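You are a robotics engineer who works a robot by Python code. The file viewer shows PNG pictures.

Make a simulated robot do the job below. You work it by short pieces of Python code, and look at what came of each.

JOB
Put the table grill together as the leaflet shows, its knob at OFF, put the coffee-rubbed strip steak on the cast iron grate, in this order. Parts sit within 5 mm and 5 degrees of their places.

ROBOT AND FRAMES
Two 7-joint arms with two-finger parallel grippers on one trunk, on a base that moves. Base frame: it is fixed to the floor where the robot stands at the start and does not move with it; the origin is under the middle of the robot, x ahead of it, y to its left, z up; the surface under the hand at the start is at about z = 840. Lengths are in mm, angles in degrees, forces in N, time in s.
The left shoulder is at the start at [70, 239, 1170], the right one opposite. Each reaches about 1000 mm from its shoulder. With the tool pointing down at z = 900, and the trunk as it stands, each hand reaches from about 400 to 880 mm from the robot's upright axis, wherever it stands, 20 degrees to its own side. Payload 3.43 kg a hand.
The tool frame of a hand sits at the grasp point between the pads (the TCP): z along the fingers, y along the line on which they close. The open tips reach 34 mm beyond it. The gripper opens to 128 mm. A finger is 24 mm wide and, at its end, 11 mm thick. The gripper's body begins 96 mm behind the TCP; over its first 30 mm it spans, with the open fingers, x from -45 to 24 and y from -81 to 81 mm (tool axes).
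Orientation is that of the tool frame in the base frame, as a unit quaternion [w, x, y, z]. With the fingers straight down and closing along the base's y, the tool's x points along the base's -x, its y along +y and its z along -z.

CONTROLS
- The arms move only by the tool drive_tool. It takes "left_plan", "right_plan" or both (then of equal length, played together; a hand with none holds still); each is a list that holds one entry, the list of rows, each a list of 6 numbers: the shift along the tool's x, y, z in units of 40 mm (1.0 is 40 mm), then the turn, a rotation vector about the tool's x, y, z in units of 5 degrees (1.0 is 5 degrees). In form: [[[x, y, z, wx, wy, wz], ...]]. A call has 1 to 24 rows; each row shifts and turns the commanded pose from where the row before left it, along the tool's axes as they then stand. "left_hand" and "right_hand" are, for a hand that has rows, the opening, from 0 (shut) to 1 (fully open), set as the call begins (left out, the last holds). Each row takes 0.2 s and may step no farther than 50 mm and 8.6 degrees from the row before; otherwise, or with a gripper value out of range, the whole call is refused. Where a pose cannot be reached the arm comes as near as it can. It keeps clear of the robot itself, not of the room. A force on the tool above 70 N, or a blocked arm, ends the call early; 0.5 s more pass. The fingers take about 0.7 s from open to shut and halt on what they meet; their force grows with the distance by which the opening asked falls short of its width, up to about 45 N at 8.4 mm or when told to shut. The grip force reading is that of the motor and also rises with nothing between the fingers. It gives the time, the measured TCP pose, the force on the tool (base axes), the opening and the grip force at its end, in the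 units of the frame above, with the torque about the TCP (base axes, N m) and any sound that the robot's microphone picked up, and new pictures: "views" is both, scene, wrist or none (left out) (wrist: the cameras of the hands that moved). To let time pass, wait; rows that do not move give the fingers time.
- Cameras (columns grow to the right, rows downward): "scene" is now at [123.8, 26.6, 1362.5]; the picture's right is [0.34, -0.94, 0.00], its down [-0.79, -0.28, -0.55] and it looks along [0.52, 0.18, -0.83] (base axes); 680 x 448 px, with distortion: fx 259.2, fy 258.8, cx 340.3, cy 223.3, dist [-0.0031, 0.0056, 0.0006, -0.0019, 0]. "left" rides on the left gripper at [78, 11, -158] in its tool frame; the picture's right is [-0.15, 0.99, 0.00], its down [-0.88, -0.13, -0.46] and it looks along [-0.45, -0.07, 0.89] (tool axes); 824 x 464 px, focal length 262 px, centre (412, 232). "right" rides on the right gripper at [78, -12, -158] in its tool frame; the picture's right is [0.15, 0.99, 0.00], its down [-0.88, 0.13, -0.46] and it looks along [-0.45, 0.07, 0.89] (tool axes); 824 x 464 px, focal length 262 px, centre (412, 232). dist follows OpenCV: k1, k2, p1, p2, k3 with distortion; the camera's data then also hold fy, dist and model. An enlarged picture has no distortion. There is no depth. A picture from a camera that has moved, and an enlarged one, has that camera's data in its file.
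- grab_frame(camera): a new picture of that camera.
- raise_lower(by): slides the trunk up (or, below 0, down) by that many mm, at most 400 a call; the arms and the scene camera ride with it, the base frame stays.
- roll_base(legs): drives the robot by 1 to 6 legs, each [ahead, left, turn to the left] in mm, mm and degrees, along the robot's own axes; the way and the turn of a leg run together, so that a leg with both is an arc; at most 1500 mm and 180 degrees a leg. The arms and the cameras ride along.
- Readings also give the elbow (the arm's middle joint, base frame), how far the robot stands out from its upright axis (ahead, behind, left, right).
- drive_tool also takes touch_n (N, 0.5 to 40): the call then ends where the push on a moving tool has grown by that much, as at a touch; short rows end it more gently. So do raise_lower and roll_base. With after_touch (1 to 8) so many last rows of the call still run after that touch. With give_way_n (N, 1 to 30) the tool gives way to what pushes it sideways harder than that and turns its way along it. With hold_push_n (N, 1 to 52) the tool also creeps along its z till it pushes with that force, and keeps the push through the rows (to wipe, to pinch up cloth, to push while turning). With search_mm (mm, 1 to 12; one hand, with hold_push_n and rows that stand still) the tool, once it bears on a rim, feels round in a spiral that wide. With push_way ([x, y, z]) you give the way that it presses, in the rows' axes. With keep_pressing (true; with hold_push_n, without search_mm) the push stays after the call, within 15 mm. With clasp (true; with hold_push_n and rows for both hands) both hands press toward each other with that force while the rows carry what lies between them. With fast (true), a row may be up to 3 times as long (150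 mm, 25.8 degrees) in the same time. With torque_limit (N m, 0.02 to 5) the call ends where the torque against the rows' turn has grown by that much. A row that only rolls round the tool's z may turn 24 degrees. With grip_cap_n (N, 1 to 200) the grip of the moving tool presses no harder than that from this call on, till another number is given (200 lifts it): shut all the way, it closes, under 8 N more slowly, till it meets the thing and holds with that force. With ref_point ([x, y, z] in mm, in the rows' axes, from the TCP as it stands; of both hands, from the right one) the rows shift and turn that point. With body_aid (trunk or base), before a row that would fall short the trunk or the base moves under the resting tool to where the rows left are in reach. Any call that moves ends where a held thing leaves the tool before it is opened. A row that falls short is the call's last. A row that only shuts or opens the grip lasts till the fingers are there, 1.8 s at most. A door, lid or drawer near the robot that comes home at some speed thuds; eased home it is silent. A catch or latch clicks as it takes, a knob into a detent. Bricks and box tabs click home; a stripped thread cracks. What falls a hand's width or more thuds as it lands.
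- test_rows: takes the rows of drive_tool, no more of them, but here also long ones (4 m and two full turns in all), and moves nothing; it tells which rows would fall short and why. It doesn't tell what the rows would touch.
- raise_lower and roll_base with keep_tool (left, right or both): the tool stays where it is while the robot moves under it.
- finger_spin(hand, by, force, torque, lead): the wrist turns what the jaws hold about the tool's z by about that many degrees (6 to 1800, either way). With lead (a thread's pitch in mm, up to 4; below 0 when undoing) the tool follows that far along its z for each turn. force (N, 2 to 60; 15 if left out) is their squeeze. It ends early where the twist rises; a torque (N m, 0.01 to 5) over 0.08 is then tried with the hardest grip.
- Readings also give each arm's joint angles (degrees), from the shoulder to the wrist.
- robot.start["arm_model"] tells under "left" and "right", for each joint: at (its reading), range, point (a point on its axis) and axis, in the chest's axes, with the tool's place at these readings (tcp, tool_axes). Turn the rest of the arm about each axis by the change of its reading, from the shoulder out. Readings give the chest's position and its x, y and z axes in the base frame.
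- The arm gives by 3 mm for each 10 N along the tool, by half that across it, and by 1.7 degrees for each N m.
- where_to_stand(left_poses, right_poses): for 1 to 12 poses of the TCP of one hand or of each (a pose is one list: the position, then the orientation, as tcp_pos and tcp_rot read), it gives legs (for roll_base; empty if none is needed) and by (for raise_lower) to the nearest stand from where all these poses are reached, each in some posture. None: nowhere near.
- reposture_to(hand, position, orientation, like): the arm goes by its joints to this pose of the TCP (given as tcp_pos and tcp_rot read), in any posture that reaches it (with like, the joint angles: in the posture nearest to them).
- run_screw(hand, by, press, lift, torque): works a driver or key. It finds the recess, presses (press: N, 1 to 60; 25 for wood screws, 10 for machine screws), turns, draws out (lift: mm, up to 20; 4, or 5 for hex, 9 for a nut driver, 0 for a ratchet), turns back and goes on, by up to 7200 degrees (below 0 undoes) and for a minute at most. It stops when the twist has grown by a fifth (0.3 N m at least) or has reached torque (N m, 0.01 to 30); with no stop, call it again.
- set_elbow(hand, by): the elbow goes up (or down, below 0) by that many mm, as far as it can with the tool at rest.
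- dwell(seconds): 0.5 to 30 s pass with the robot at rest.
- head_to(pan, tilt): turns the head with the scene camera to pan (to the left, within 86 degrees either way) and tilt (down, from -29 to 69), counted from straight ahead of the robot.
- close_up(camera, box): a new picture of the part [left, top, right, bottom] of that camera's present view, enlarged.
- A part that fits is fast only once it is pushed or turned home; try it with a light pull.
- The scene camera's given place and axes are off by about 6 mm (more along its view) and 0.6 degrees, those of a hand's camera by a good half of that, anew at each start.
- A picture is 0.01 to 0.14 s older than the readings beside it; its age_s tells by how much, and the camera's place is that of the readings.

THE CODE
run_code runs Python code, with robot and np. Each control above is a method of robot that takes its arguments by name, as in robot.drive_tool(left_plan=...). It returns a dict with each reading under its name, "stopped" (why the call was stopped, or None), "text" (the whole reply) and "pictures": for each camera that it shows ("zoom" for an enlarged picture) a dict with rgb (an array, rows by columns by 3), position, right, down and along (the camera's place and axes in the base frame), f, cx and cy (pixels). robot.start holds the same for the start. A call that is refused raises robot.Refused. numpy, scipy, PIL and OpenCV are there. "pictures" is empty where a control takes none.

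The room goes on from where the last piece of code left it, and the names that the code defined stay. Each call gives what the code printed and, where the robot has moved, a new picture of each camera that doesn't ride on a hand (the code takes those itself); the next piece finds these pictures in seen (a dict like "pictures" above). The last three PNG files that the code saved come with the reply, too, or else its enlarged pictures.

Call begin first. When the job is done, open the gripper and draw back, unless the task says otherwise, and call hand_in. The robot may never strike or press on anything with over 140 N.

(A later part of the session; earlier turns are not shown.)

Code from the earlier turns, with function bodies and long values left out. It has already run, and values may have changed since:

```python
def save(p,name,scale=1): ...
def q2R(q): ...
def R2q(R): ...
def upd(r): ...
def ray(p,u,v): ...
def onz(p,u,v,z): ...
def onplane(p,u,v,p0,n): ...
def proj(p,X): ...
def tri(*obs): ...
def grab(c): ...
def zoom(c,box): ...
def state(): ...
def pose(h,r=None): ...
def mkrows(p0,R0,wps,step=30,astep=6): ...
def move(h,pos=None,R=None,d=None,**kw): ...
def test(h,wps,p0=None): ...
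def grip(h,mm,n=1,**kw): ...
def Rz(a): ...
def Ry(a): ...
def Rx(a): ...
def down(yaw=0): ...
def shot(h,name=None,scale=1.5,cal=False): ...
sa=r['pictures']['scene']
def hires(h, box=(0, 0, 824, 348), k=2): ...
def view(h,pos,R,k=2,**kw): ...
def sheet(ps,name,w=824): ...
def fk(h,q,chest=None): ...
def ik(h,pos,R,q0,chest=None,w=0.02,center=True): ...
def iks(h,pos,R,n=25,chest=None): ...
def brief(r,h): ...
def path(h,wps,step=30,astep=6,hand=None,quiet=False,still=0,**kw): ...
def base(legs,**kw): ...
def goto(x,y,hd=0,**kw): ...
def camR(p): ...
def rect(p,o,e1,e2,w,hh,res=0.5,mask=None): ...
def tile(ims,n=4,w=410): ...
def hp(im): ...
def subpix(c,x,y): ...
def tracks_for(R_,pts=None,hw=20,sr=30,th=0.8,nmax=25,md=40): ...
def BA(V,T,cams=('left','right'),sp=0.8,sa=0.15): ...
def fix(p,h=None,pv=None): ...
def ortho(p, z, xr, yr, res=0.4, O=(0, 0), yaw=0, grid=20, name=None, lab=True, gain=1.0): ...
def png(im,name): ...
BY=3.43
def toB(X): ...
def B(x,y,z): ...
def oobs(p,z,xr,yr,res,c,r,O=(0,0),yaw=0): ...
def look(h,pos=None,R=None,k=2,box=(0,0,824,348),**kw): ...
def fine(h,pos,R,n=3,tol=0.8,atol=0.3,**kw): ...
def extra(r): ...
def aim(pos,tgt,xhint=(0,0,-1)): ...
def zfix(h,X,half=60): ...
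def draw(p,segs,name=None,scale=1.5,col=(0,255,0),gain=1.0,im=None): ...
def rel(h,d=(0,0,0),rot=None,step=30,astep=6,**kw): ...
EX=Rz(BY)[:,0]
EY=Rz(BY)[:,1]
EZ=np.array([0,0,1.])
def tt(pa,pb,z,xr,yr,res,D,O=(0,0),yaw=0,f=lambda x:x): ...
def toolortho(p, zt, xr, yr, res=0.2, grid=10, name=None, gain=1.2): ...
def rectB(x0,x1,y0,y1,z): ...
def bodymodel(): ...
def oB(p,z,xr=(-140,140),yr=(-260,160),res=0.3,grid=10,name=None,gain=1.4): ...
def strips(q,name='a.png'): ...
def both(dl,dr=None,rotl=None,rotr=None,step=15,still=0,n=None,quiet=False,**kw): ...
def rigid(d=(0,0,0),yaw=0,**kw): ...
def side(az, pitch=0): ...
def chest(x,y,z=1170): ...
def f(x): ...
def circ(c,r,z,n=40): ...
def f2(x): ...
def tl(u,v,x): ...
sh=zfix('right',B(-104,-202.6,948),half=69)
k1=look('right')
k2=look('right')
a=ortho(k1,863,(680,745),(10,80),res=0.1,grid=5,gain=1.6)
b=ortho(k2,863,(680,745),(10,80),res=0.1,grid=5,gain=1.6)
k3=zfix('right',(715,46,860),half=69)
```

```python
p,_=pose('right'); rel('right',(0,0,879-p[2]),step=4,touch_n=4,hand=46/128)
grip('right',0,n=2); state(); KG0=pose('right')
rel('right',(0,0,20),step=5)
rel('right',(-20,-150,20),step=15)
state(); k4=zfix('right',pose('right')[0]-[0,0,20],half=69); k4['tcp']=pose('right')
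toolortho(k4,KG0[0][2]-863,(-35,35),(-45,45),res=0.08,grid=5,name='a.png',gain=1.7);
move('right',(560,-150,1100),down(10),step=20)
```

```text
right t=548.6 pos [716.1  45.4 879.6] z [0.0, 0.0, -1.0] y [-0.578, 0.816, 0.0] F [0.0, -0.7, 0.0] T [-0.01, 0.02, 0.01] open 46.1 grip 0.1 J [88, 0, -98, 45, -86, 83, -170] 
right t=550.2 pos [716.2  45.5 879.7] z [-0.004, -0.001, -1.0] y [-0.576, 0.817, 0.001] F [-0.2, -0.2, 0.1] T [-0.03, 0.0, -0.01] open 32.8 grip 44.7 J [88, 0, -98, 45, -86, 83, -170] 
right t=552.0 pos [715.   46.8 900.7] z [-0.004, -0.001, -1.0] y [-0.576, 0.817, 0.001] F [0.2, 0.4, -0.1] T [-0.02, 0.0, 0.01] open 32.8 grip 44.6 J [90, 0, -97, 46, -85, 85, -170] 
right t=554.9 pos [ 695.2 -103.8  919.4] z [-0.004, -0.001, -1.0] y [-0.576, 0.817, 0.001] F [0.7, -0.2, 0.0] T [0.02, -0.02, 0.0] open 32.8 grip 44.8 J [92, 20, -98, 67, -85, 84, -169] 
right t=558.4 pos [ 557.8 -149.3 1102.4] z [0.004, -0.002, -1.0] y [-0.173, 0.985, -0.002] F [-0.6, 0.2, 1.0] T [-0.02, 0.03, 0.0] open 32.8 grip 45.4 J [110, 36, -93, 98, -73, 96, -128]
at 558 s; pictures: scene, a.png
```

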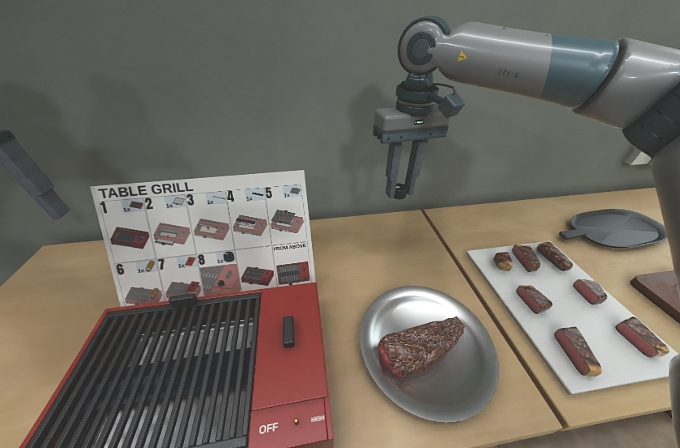

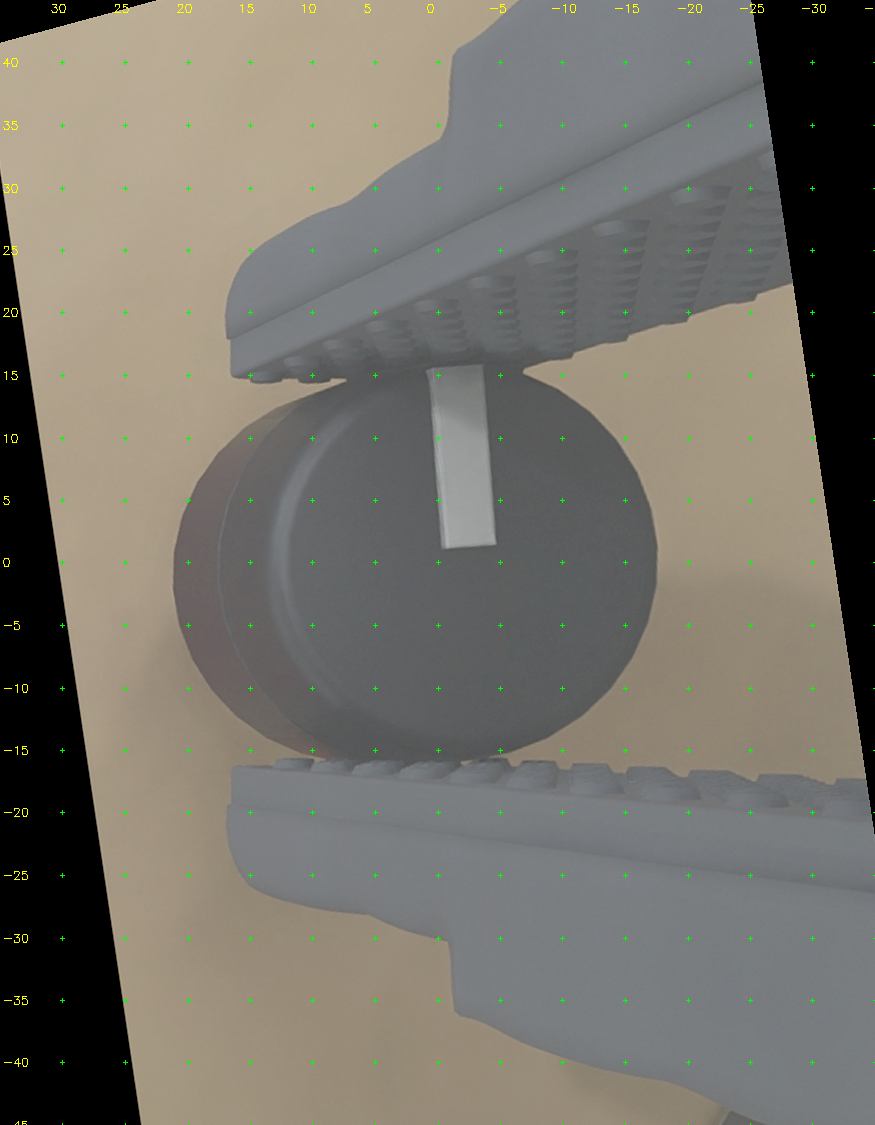

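```python
goto(-330,150)
W=[((240,-60,1200),down(-40)),((200,-40,1420),Rx(50)@down(-75))]
test('right',W)
path('right',W,step=25,astep=5)
r=upd(robot.head_to(pan=-28,tilt=-3)); sc=r['pictures']['scene']
P_,R_=pose('right'); u,v=proj(sc,P_+R_[:,2]*35)
z=zoom('scene',[u-35,v-25,u+35,v+25]); draw(z,[],'a.png',scale=1.5,gain=2.2);
```

```text
base [-332.4, 153.1, -1.0] chest [-328.3, 152.8, 1170.0] None []
every row is in reach
right t=566.6 pos [ 202.1  -42.9 1419. ] z [0.003, 0.768, -0.641] y [0.966, 0.163, 0.2] F [-0.1, 0.2, 0.2] T [-0.01, -0.03, 0.02] open 32.8 grip 45.2 J [127, 47, -83, 81, -32, 88, -51]
at 568 s; pictures: scene, a.png
```

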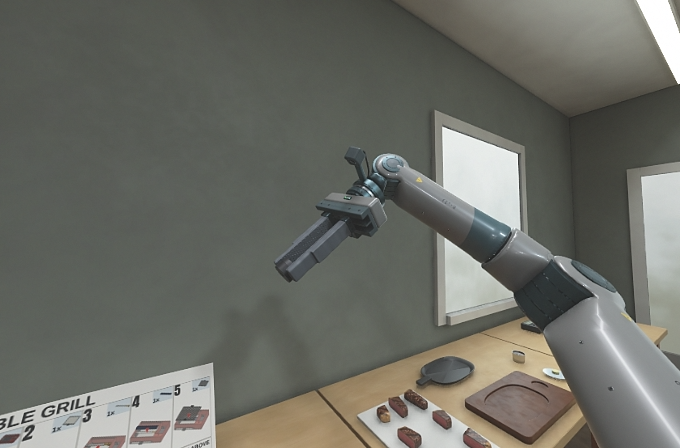

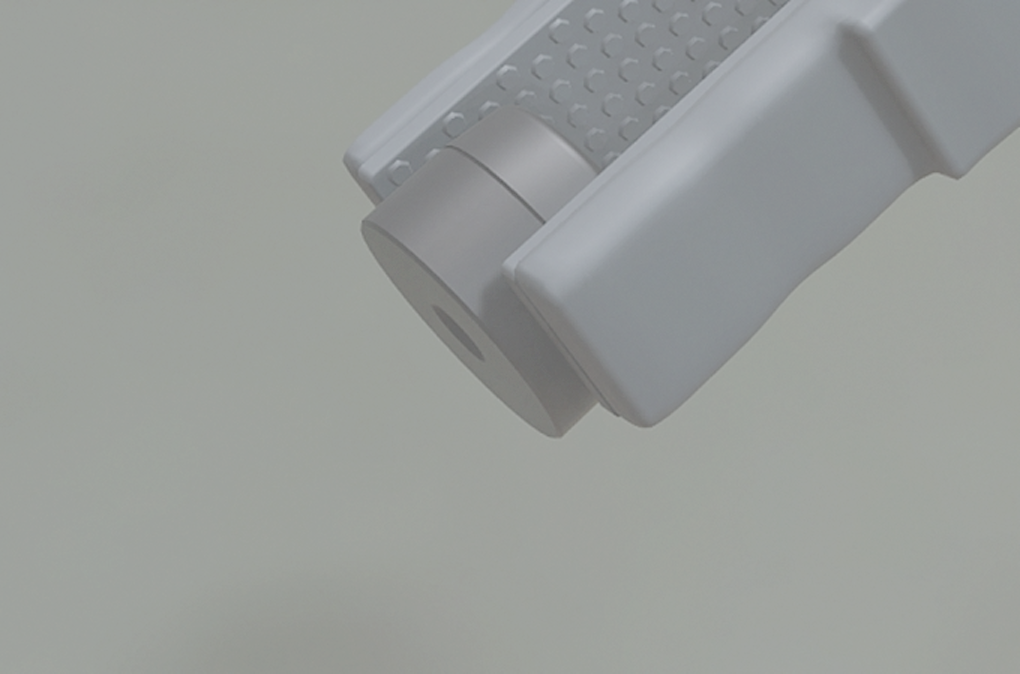

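```python
Rk=down(BY-4.1)
path('right',[((240,-20,1200),down(-40)),(B(-70,-202.6,1080),Rk)],step=25,astep=5)
r=upd(robot.head_to(pan=-8,tilt=45))
move('right',B(-76,-202.6,1012),Rk,step=12)
state(); k5=zfix('right',B(-100,-200,945),half=103); k5['tcp']=pose('right')
a=oB(k5,941,(-135,-60),(-255,-135),0.1,grid=5,gain=1.2); b=oB(k5,952,(-135,-60),(-255,-135),0.1,grid=5,gain=1.2); png(np.vstack([a,b]),'a.png'); print(toB(k5['tcp'][0]),toB(k5['position']))
```

```text
right t=573.9 pos [ 232.    76.2 1083.4] z [0.004, 0.002, -1.0] y [0.01, 1.0, 0.002] F [0.0, 0.1, 0.6] T [0.0, 0.01, 0.0] open 32.8 grip 44.8 J [109, 25, -93, 102, -72, 91, -103] 
right t=577.2 pos [ 230.3   79.4 1009.7] z [-0.004, 0.002, -1.0] y [0.012, 1.0, 0.002] F [0.7, 0.1, -0.3] T [0.01, -0.02, 0.0] open 32.8 grip 45.1 J [104, 25, -97, 105, -78, 86, -101] 
[ -73.9 -200.9 1009.7] [-151.1 -205.4 1166.9]
at 578 s; pictures: scene, a.png
```

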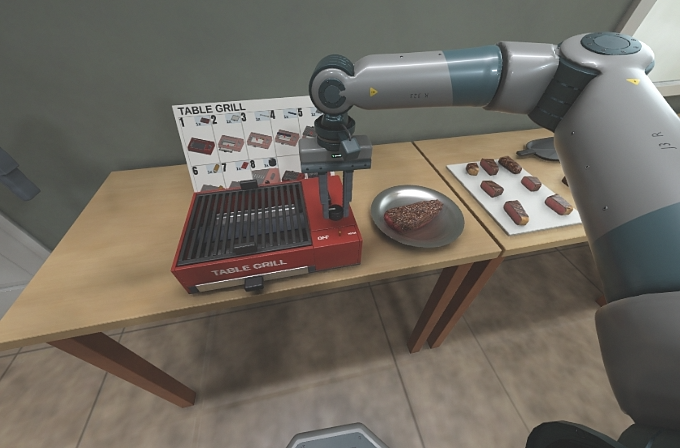

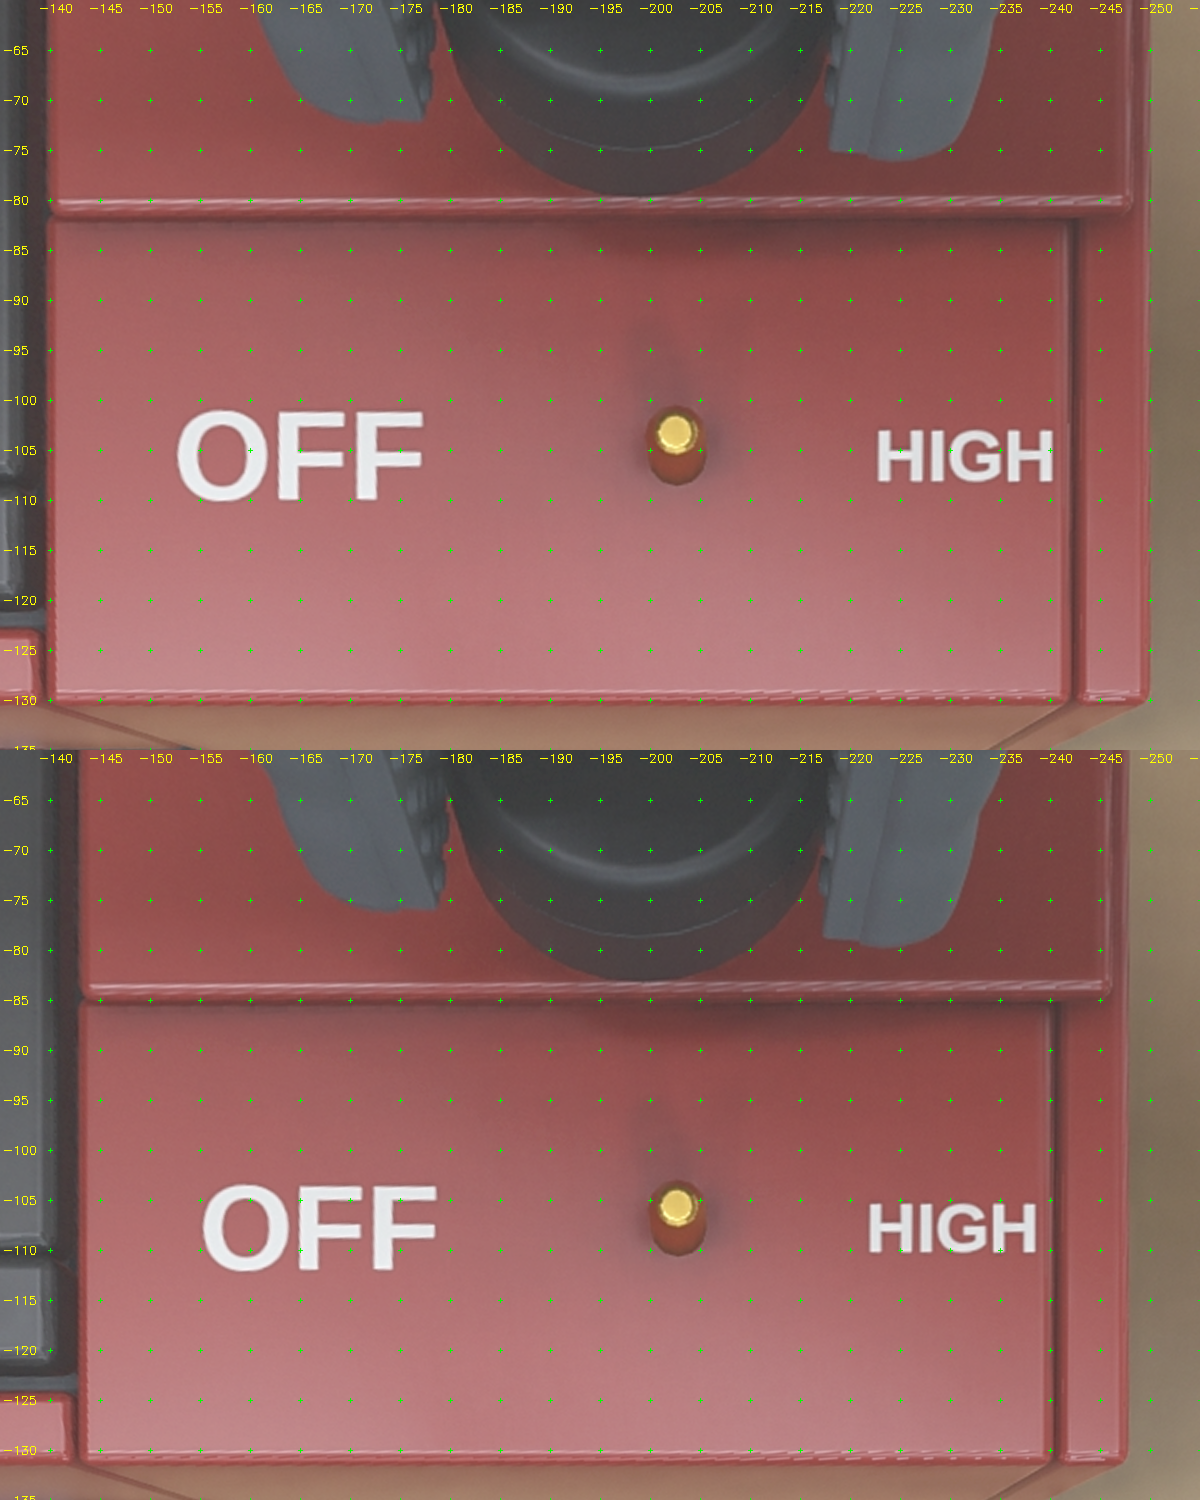

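```python
rel('right',EX*-33.7+EY*-3.0-EZ*12,step=8)
def kcheck(name='a.png'):
    state(); k=zfix('right',B(-104,-200,950),half=103); k['tcp']=pose('right'); zt=k['tcp'][0][2]
    a=oB(k,941,(-135,-70),(-255,-135),0.1,grid=5,gain=1.3); b=oB(k,zt-39.7,(-135,-70),(-255,-135),0.1,grid=5,gain=1.8); png(np.vstack([a,b]),name); print(toB(k['tcp'][0]),toB(k['position'])); return k
k6=kcheck()
z=zoom('scene',[305,195,375,250]); save(z,'b.png',1.5)
```

```text
right t=579.2 pos [196.9  74.3 999. ] z [-0.004, 0.002, -1.0] y [0.012, 1.0, 0.002] F [-0.3, -0.4, 0.1] T [0.01, 0.0, 0.02] open 32.8 grip 45.0 J [104, 27, -97, 112, -79, 85, -96] 
[-107.7 -203.9  998.9] [-184.4 -208.9 1156.7]
at 580 s; pictures: scene, a.png, b.png
```

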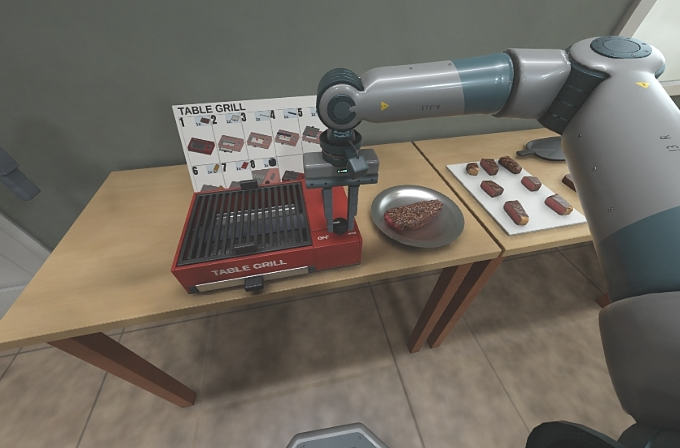

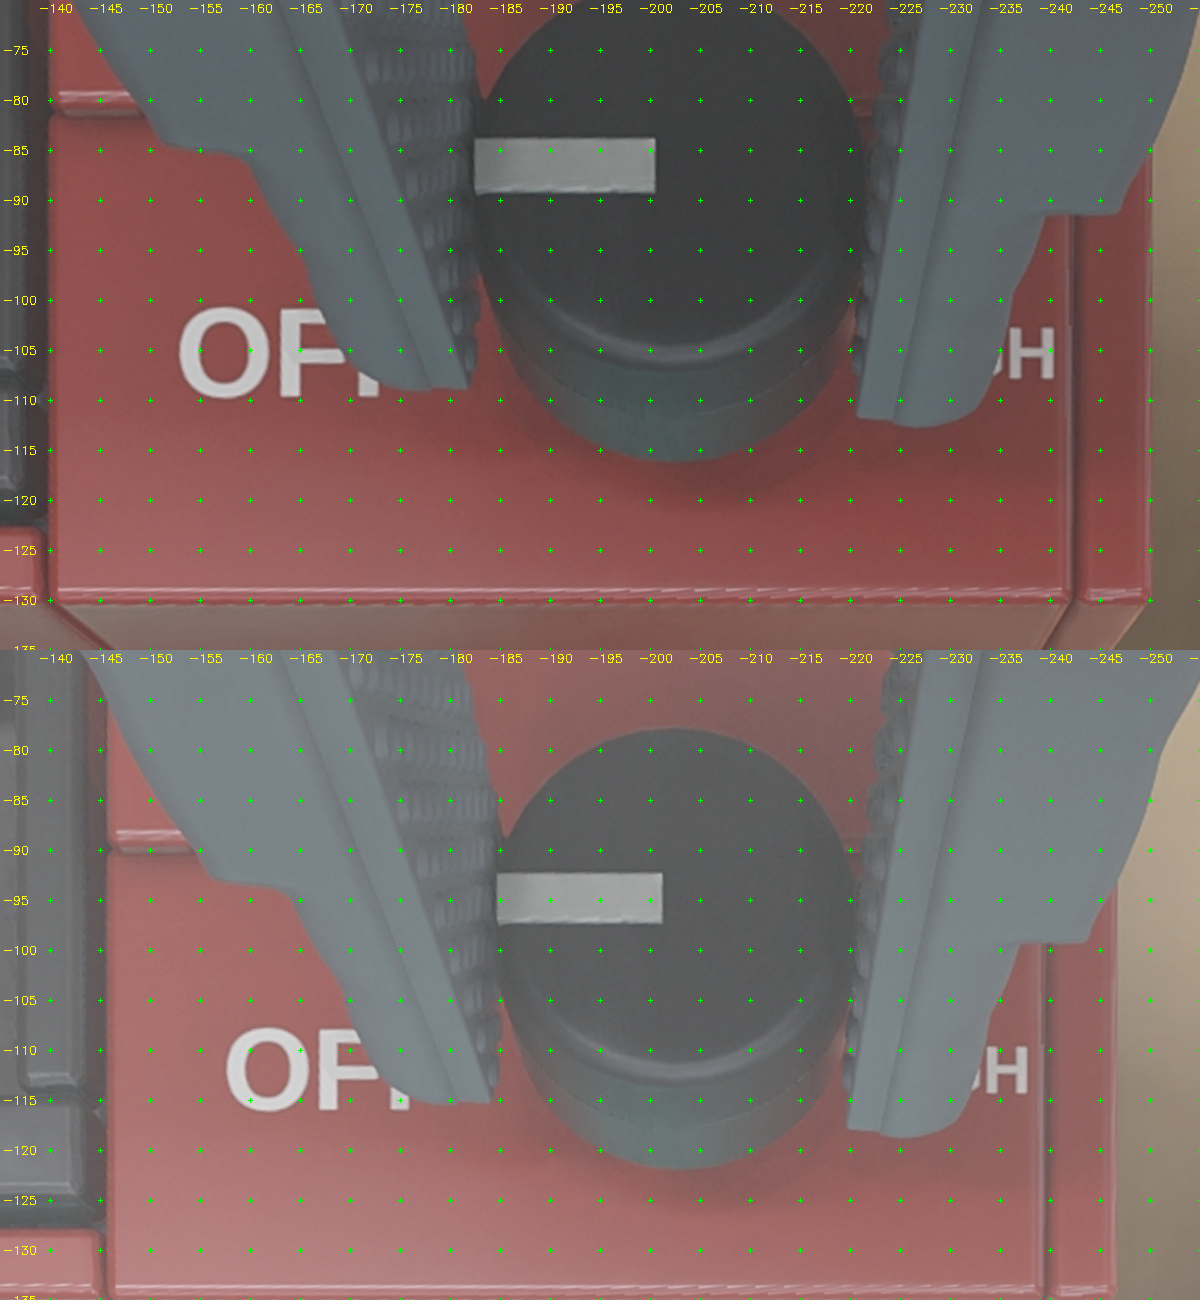

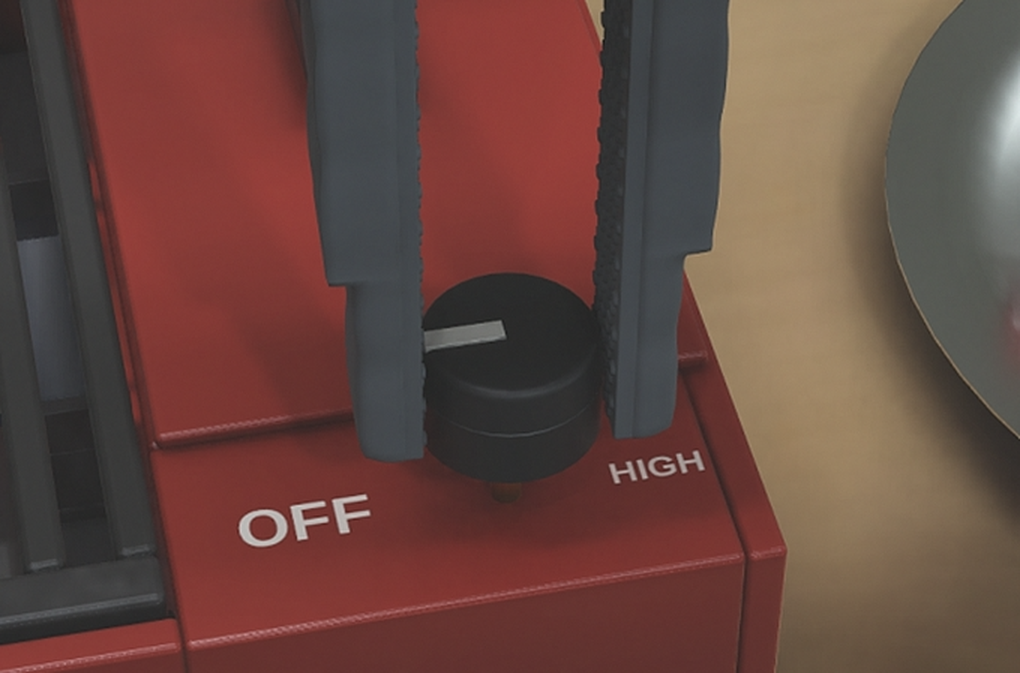

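```python
r=rel('right',EX*0.4-EZ*22,step=1.2,touch_n=4)
k7=kcheck()
z=zoom('scene',[305,195,375,250]); save(z,'b.png',1.5)
```

```text
right t=584.1 pos [196.8  75.  979.3] z [0.0, 0.002, -1.0] y [0.012, 1.0, 0.002] F [4.1, -0.9, -0.2] T [0.02, -0.13, -0.02] open 32.8 grip 45.1 J [103, 27, -99, 112, -80, 83, -96] STOP: stopped in row 19 (right hand): the force on the tool changed by as much as was asked; the commanded pose now lies on the row's line, as far along as the tool got
   >> ['heard: snap']
[-107.6 -203.1  979.3] [-184.9 -207.5 1135.1]
at 585 s; pictures: scene, a.png, b.png
```

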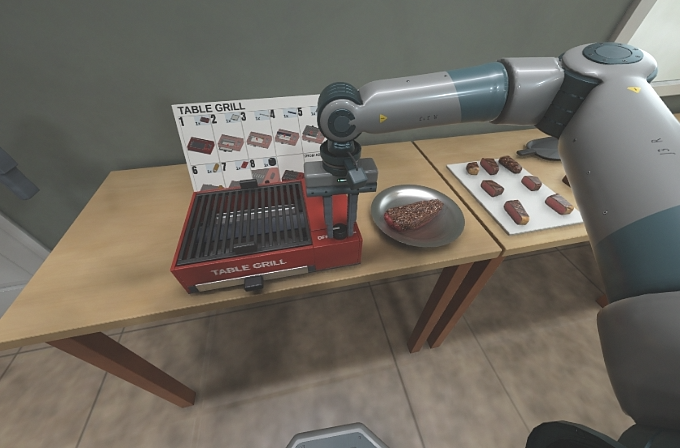

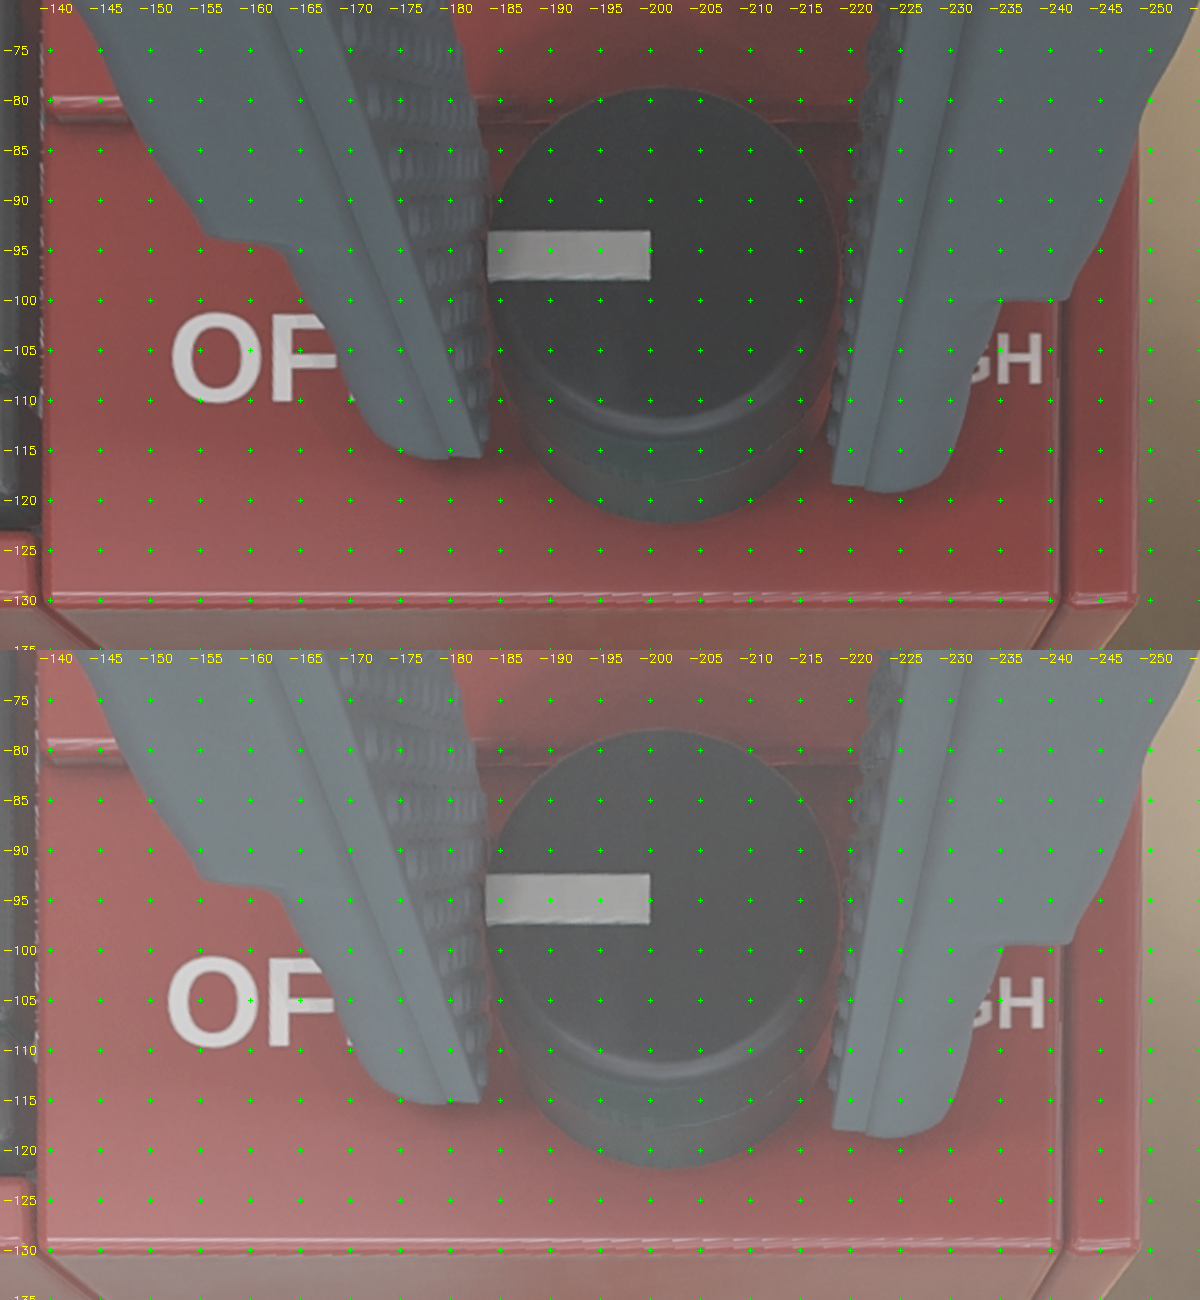

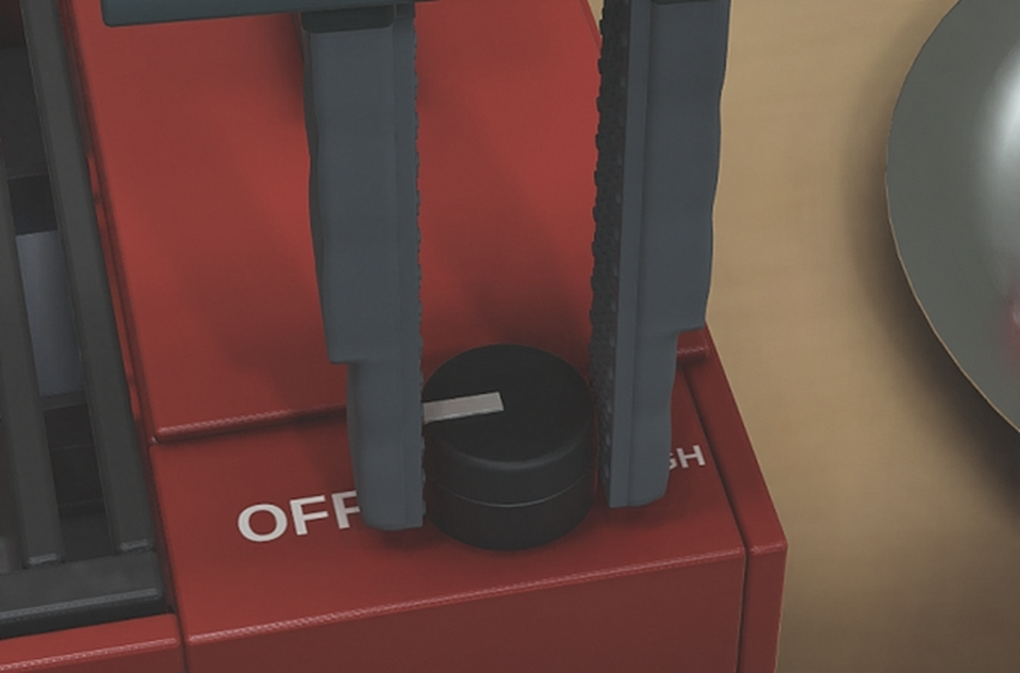

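```python
r=rel('right',EX*0.5+EZ*1.2,step=0.5,still=3)
r=rel('right',-EZ*1.6,step=0.5,still=3)
grip('right',52)
rel('right',EZ*60,step=10)
q=look('right',B(-50,-200,1050),down(BY),hand=1.0); oB(q,963,(-150,-40),(-270,-120),0.12,grid=10,name='a.png');
z=zoom('scene',[305,195,375,250]); save(z,'b.png',1.5)
```

```text
right t=585.9 pos [196.8  75.  979.3] z [0.0, 0.0, -1.0] y [0.012, 1.0, 0.0] F [0.0, -0.5, -4.6] T [0.0, -0.08, 0.0] open 32.8 grip 45.4 J [103, 27, -99, 112, -80, 83, -96] 
right t=587.4 pos [196.7  75.  979.3] z [0.0, 0.0, -1.0] y [0.012, 1.0, 0.0] F [3.6, -1.1, 0.6] T [-0.03, -0.11, -0.03] open 32.8 grip 45.3 J [103, 27, -99, 112, -81, 83, -96] 
right t=588.0 pos [195.7  74.2 978.2] z [-0.01, 0.0, -1.0] y [0.012, 1.0, -0.0] F [-0.4, -0.5, -0.5] T [-0.01, -0.02, -0.01] open 51.8 grip 0.0 J [103, 27, -99, 112, -80, 83, -96] 
right t=589.8 pos [ 196.7   74.8 1039.5] z [-0.01, 0.002, -1.0] y [0.012, 1.0, 0.002] F [0.3, -0.5, 0.1] T [0.04, 0.02, 0.01] open 51.8 grip 0.0 J [107, 27, -95, 110, -74, 88, -98] 
right t=590.8 pos [ 252.8   79.6 1049.4] z [-0.002, -0.0, -1.0] y [-0.058, 0.998, 0.0] F [-0.6, 0.0, -0.4] T [0.01, 0.01, 0.03] open 127.9 grip 0.2 J [107, 24, -95, 99, -75, 89, -109]
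at 591 s; pictures: scene, a.png, b.png
```

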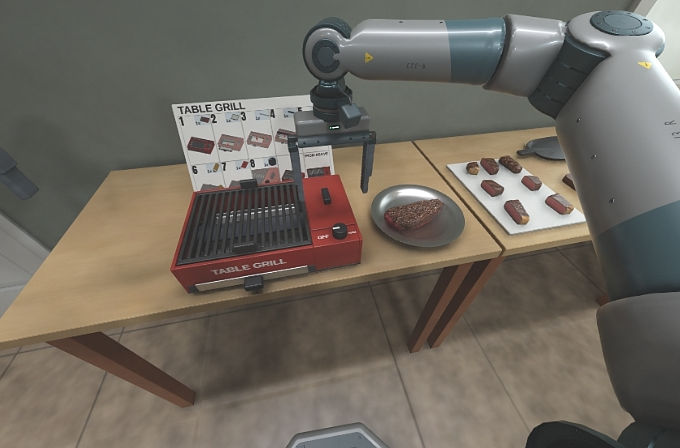

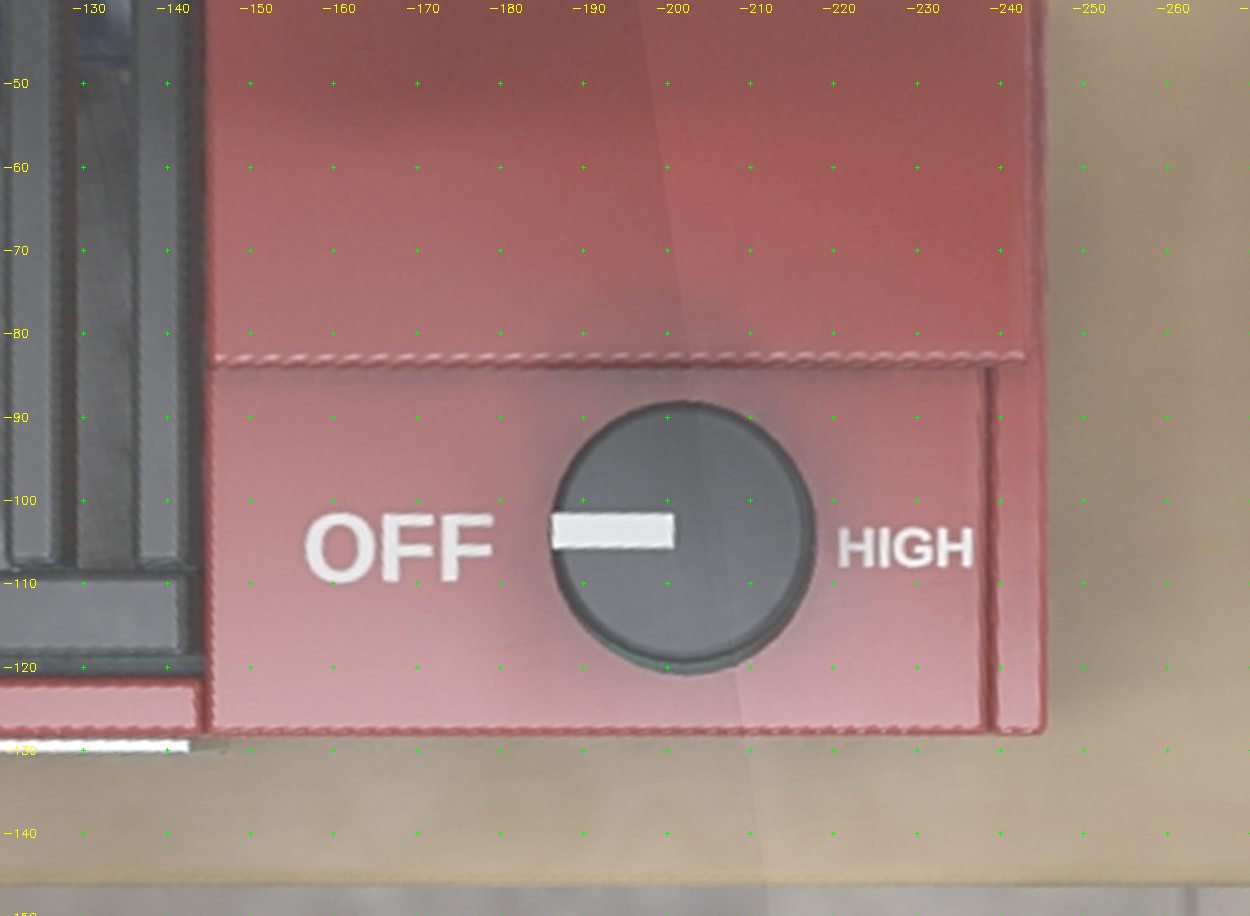

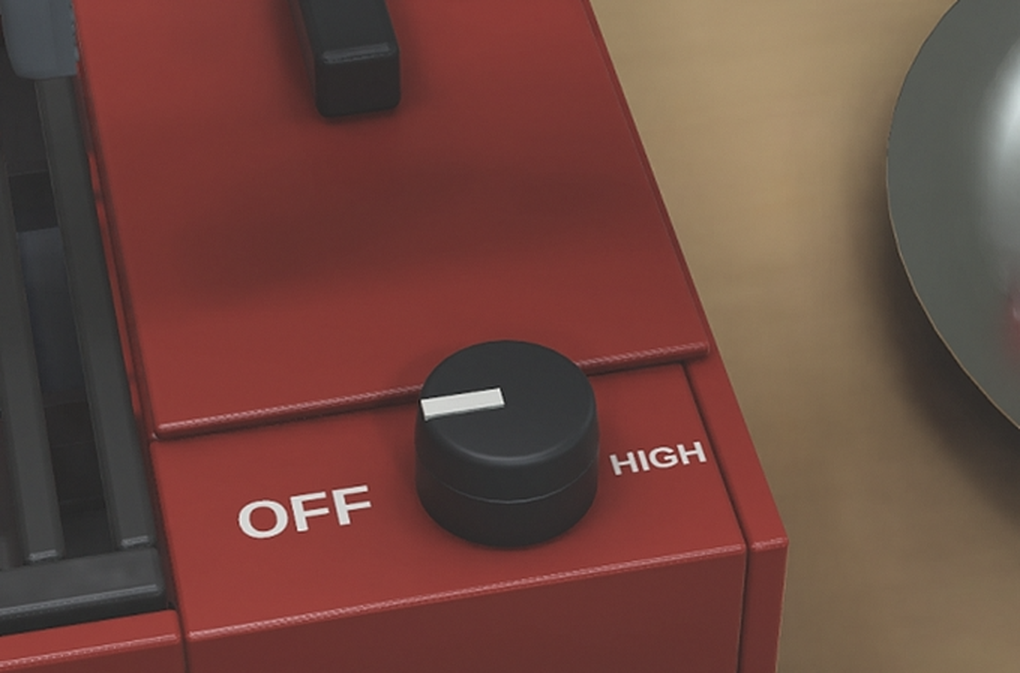

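```python
move('right',(290,-100,1100),down(0))
r=upd(robot.head_to(pan=86,tilt=15)); sc=r['pictures']['scene']; Xf=onz(sa,305/1.5,183/1.5,800); u,v=proj(sc,Xf); print(Xf,u,v)
z=zoom('scene',[u-57,v-37,u+57,v+37]); save(z,'c.png',1.5)
goto(-250,40)
r=upd(robot.head_to(pan=-15,tilt=48))
m1=look('right',(340,-160,1020),down(0))
m2=look('right',(320,-170,1020),down(-80))
a=ortho(m1,870,(180,470),(-310,-10),res=0.36,gain=1.1); b=ortho(m2,870,(180,470),(-310,-10),res=0.36,gain=1.1); png(np.hstack([a,b]),'a.png')
sc=grab('scene'); u,v=proj(sc,(320,-160,860)); zm=zoom('scene',[u-65,v-45,u+65,v+45]); save(zm,'b.png',2)
```

```text
right t=593.4 pos [ 291.7 -100.9 1103.8] z [0.006, -0.002, -1.0] y [-0.002, 1.0, -0.002] F [0.1, -0.1, 0.9] T [0.0, 0.0, 0.0] open 127.9 grip 0.0 J [110, 41, -94, 93, -75, 98, -127] 
[-990.8 2605.5  800. ] 240.40680281393887 224.9716067372975
base [-246.2, 37.1, -1.0] chest [-241.6, 38.9, 1168.7] None []
right t=601.2 pos [ 341.3 -158.7 1020. ] z [0.0, 0.0, -1.0] y [0.0, 1.0, 0.0] F [0.1, -0.5, 0.8] T [0.01, -0.02, 0.01] open 127.9 grip 0.0 J [104, 39, -96, 105, -78, 90, -115] 
right t=605.1 pos [ 318.7 -172.7 1019.1] z [-0.001, 0.006, -1.0] y [0.984, 0.179, 0.001] F [-0.3, -0.2, 0.7] T [0.01, 0.0, 0.0] open 127.9 grip 0.0 J [108, 42, -101, 110, -77, 86, -34]
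at 606 s; pictures: scene, c.png, a.png, b.png
```

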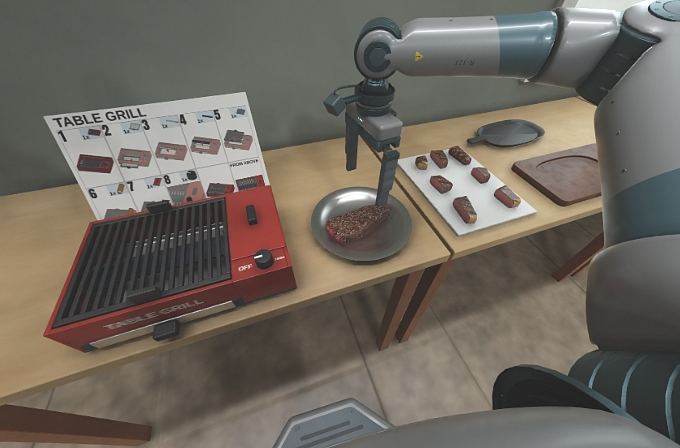

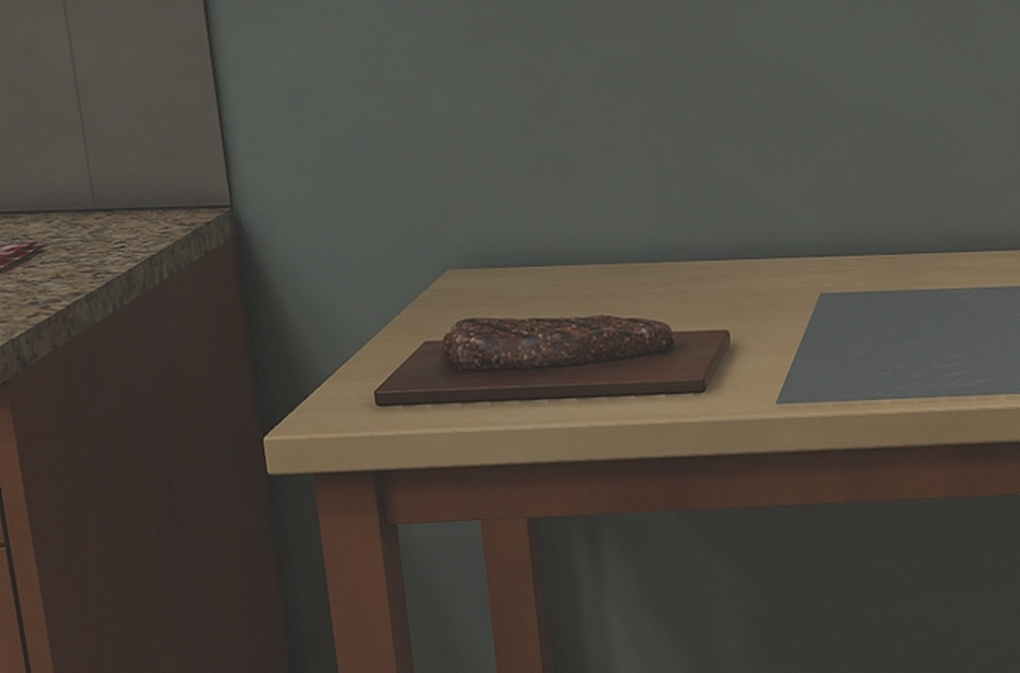

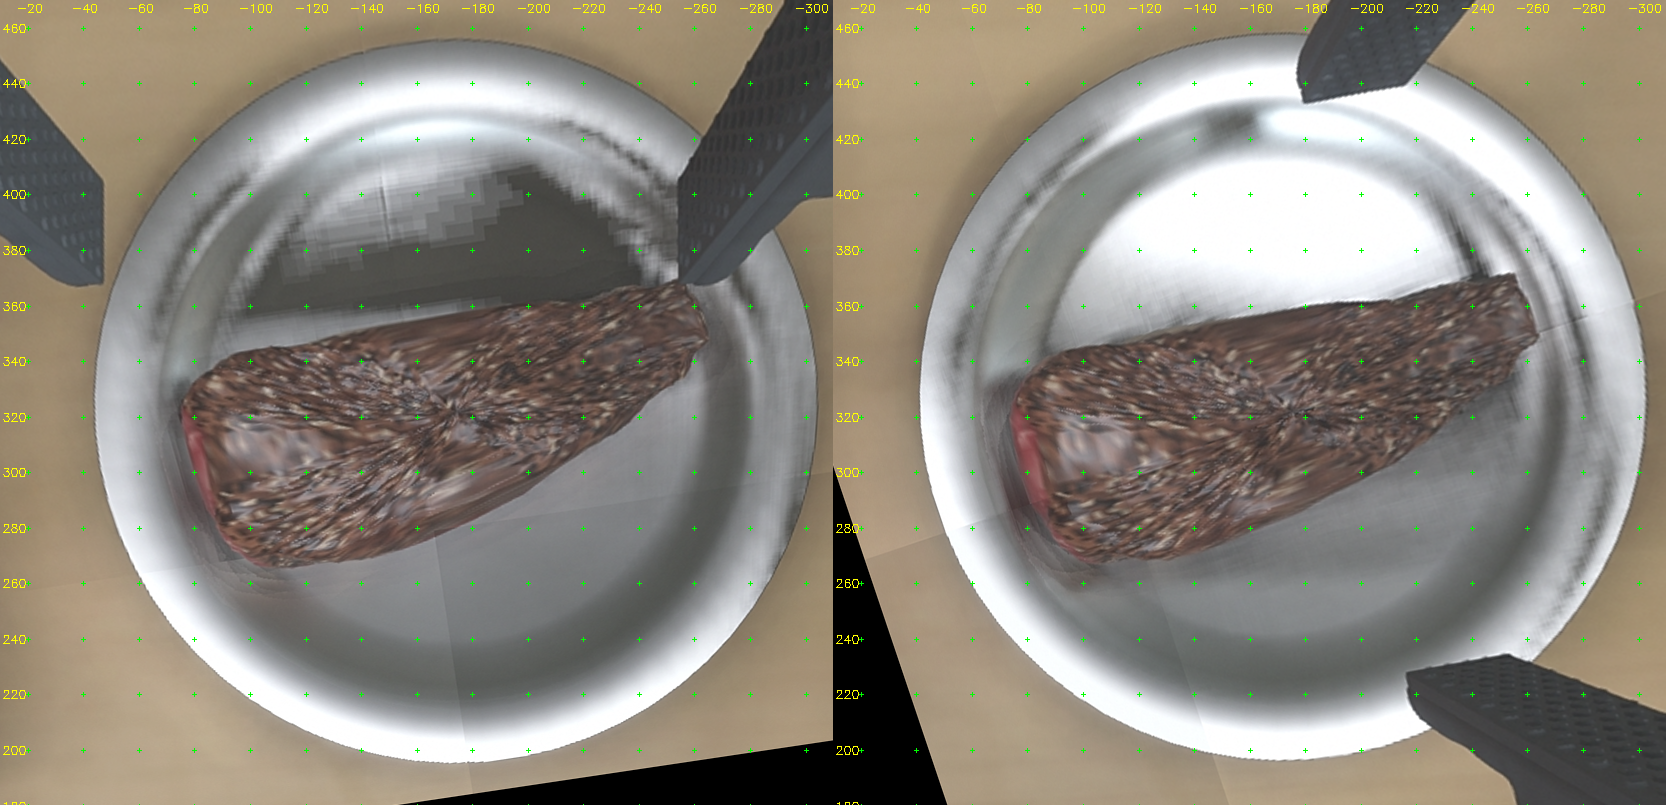

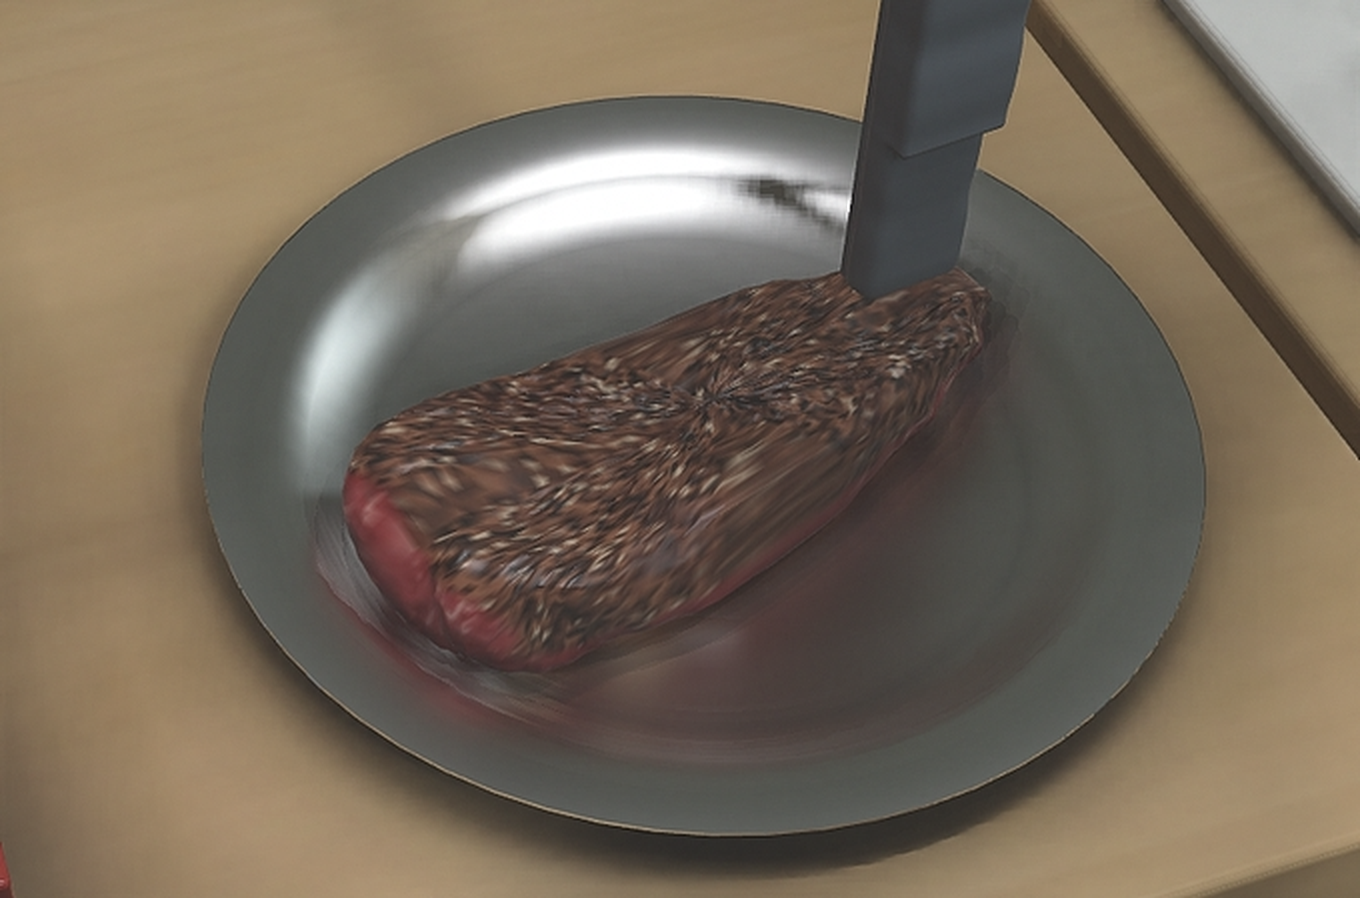

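```python
Rm=down(15-90)
move('right',(317,-158,930),Rm,step=15,hand=100/128)
r=move('right',(317,-158,890),Rm,step=5,touch_n=3)
if not r['stopped']: r=rel('right',(0,0,-16),step=1.2,touch_n=2.5)
q=look('right'); save(q,'a.png')
```

```text
right t=607.5 pos [ 316.1 -159.6  930. ] z [0.007, -0.008, -1.0] y [0.966, 0.258, 0.005] F [0.6, -0.1, 0.3] T [-0.03, 0.02, 0.01] open 99.9 grip 0.1 J [100, 40, -104, 111, -86, 80, -36] 
right t=609.8 pos [ 317.6 -156.5  890.2] z [-0.003, -0.0, -1.0] y [0.966, 0.258, -0.003] F [-0.2, -0.7, 0.2] T [0.0, -0.01, 0.0] open 99.9 grip 0.0 J [98, 39, -107, 110, -88, 77, -35] 
right t=613.3 pos [ 317.  -156.8  877.8] z [-0.002, 0.001, -1.0] y [0.966, 0.258, -0.001] F [0.4, -0.4, 0.3] T [0.02, -0.03, 0.01] open 100.0 grip 0.1 J [97, 39, -107, 110, -90, 76, -35] STOP: stopped in row 14 (right hand): the force on the tool changed by as much as was asked; the commanded pose now lies on the row's line, as far along as the tool got
at 614 s; pictures: scene, a.png
```

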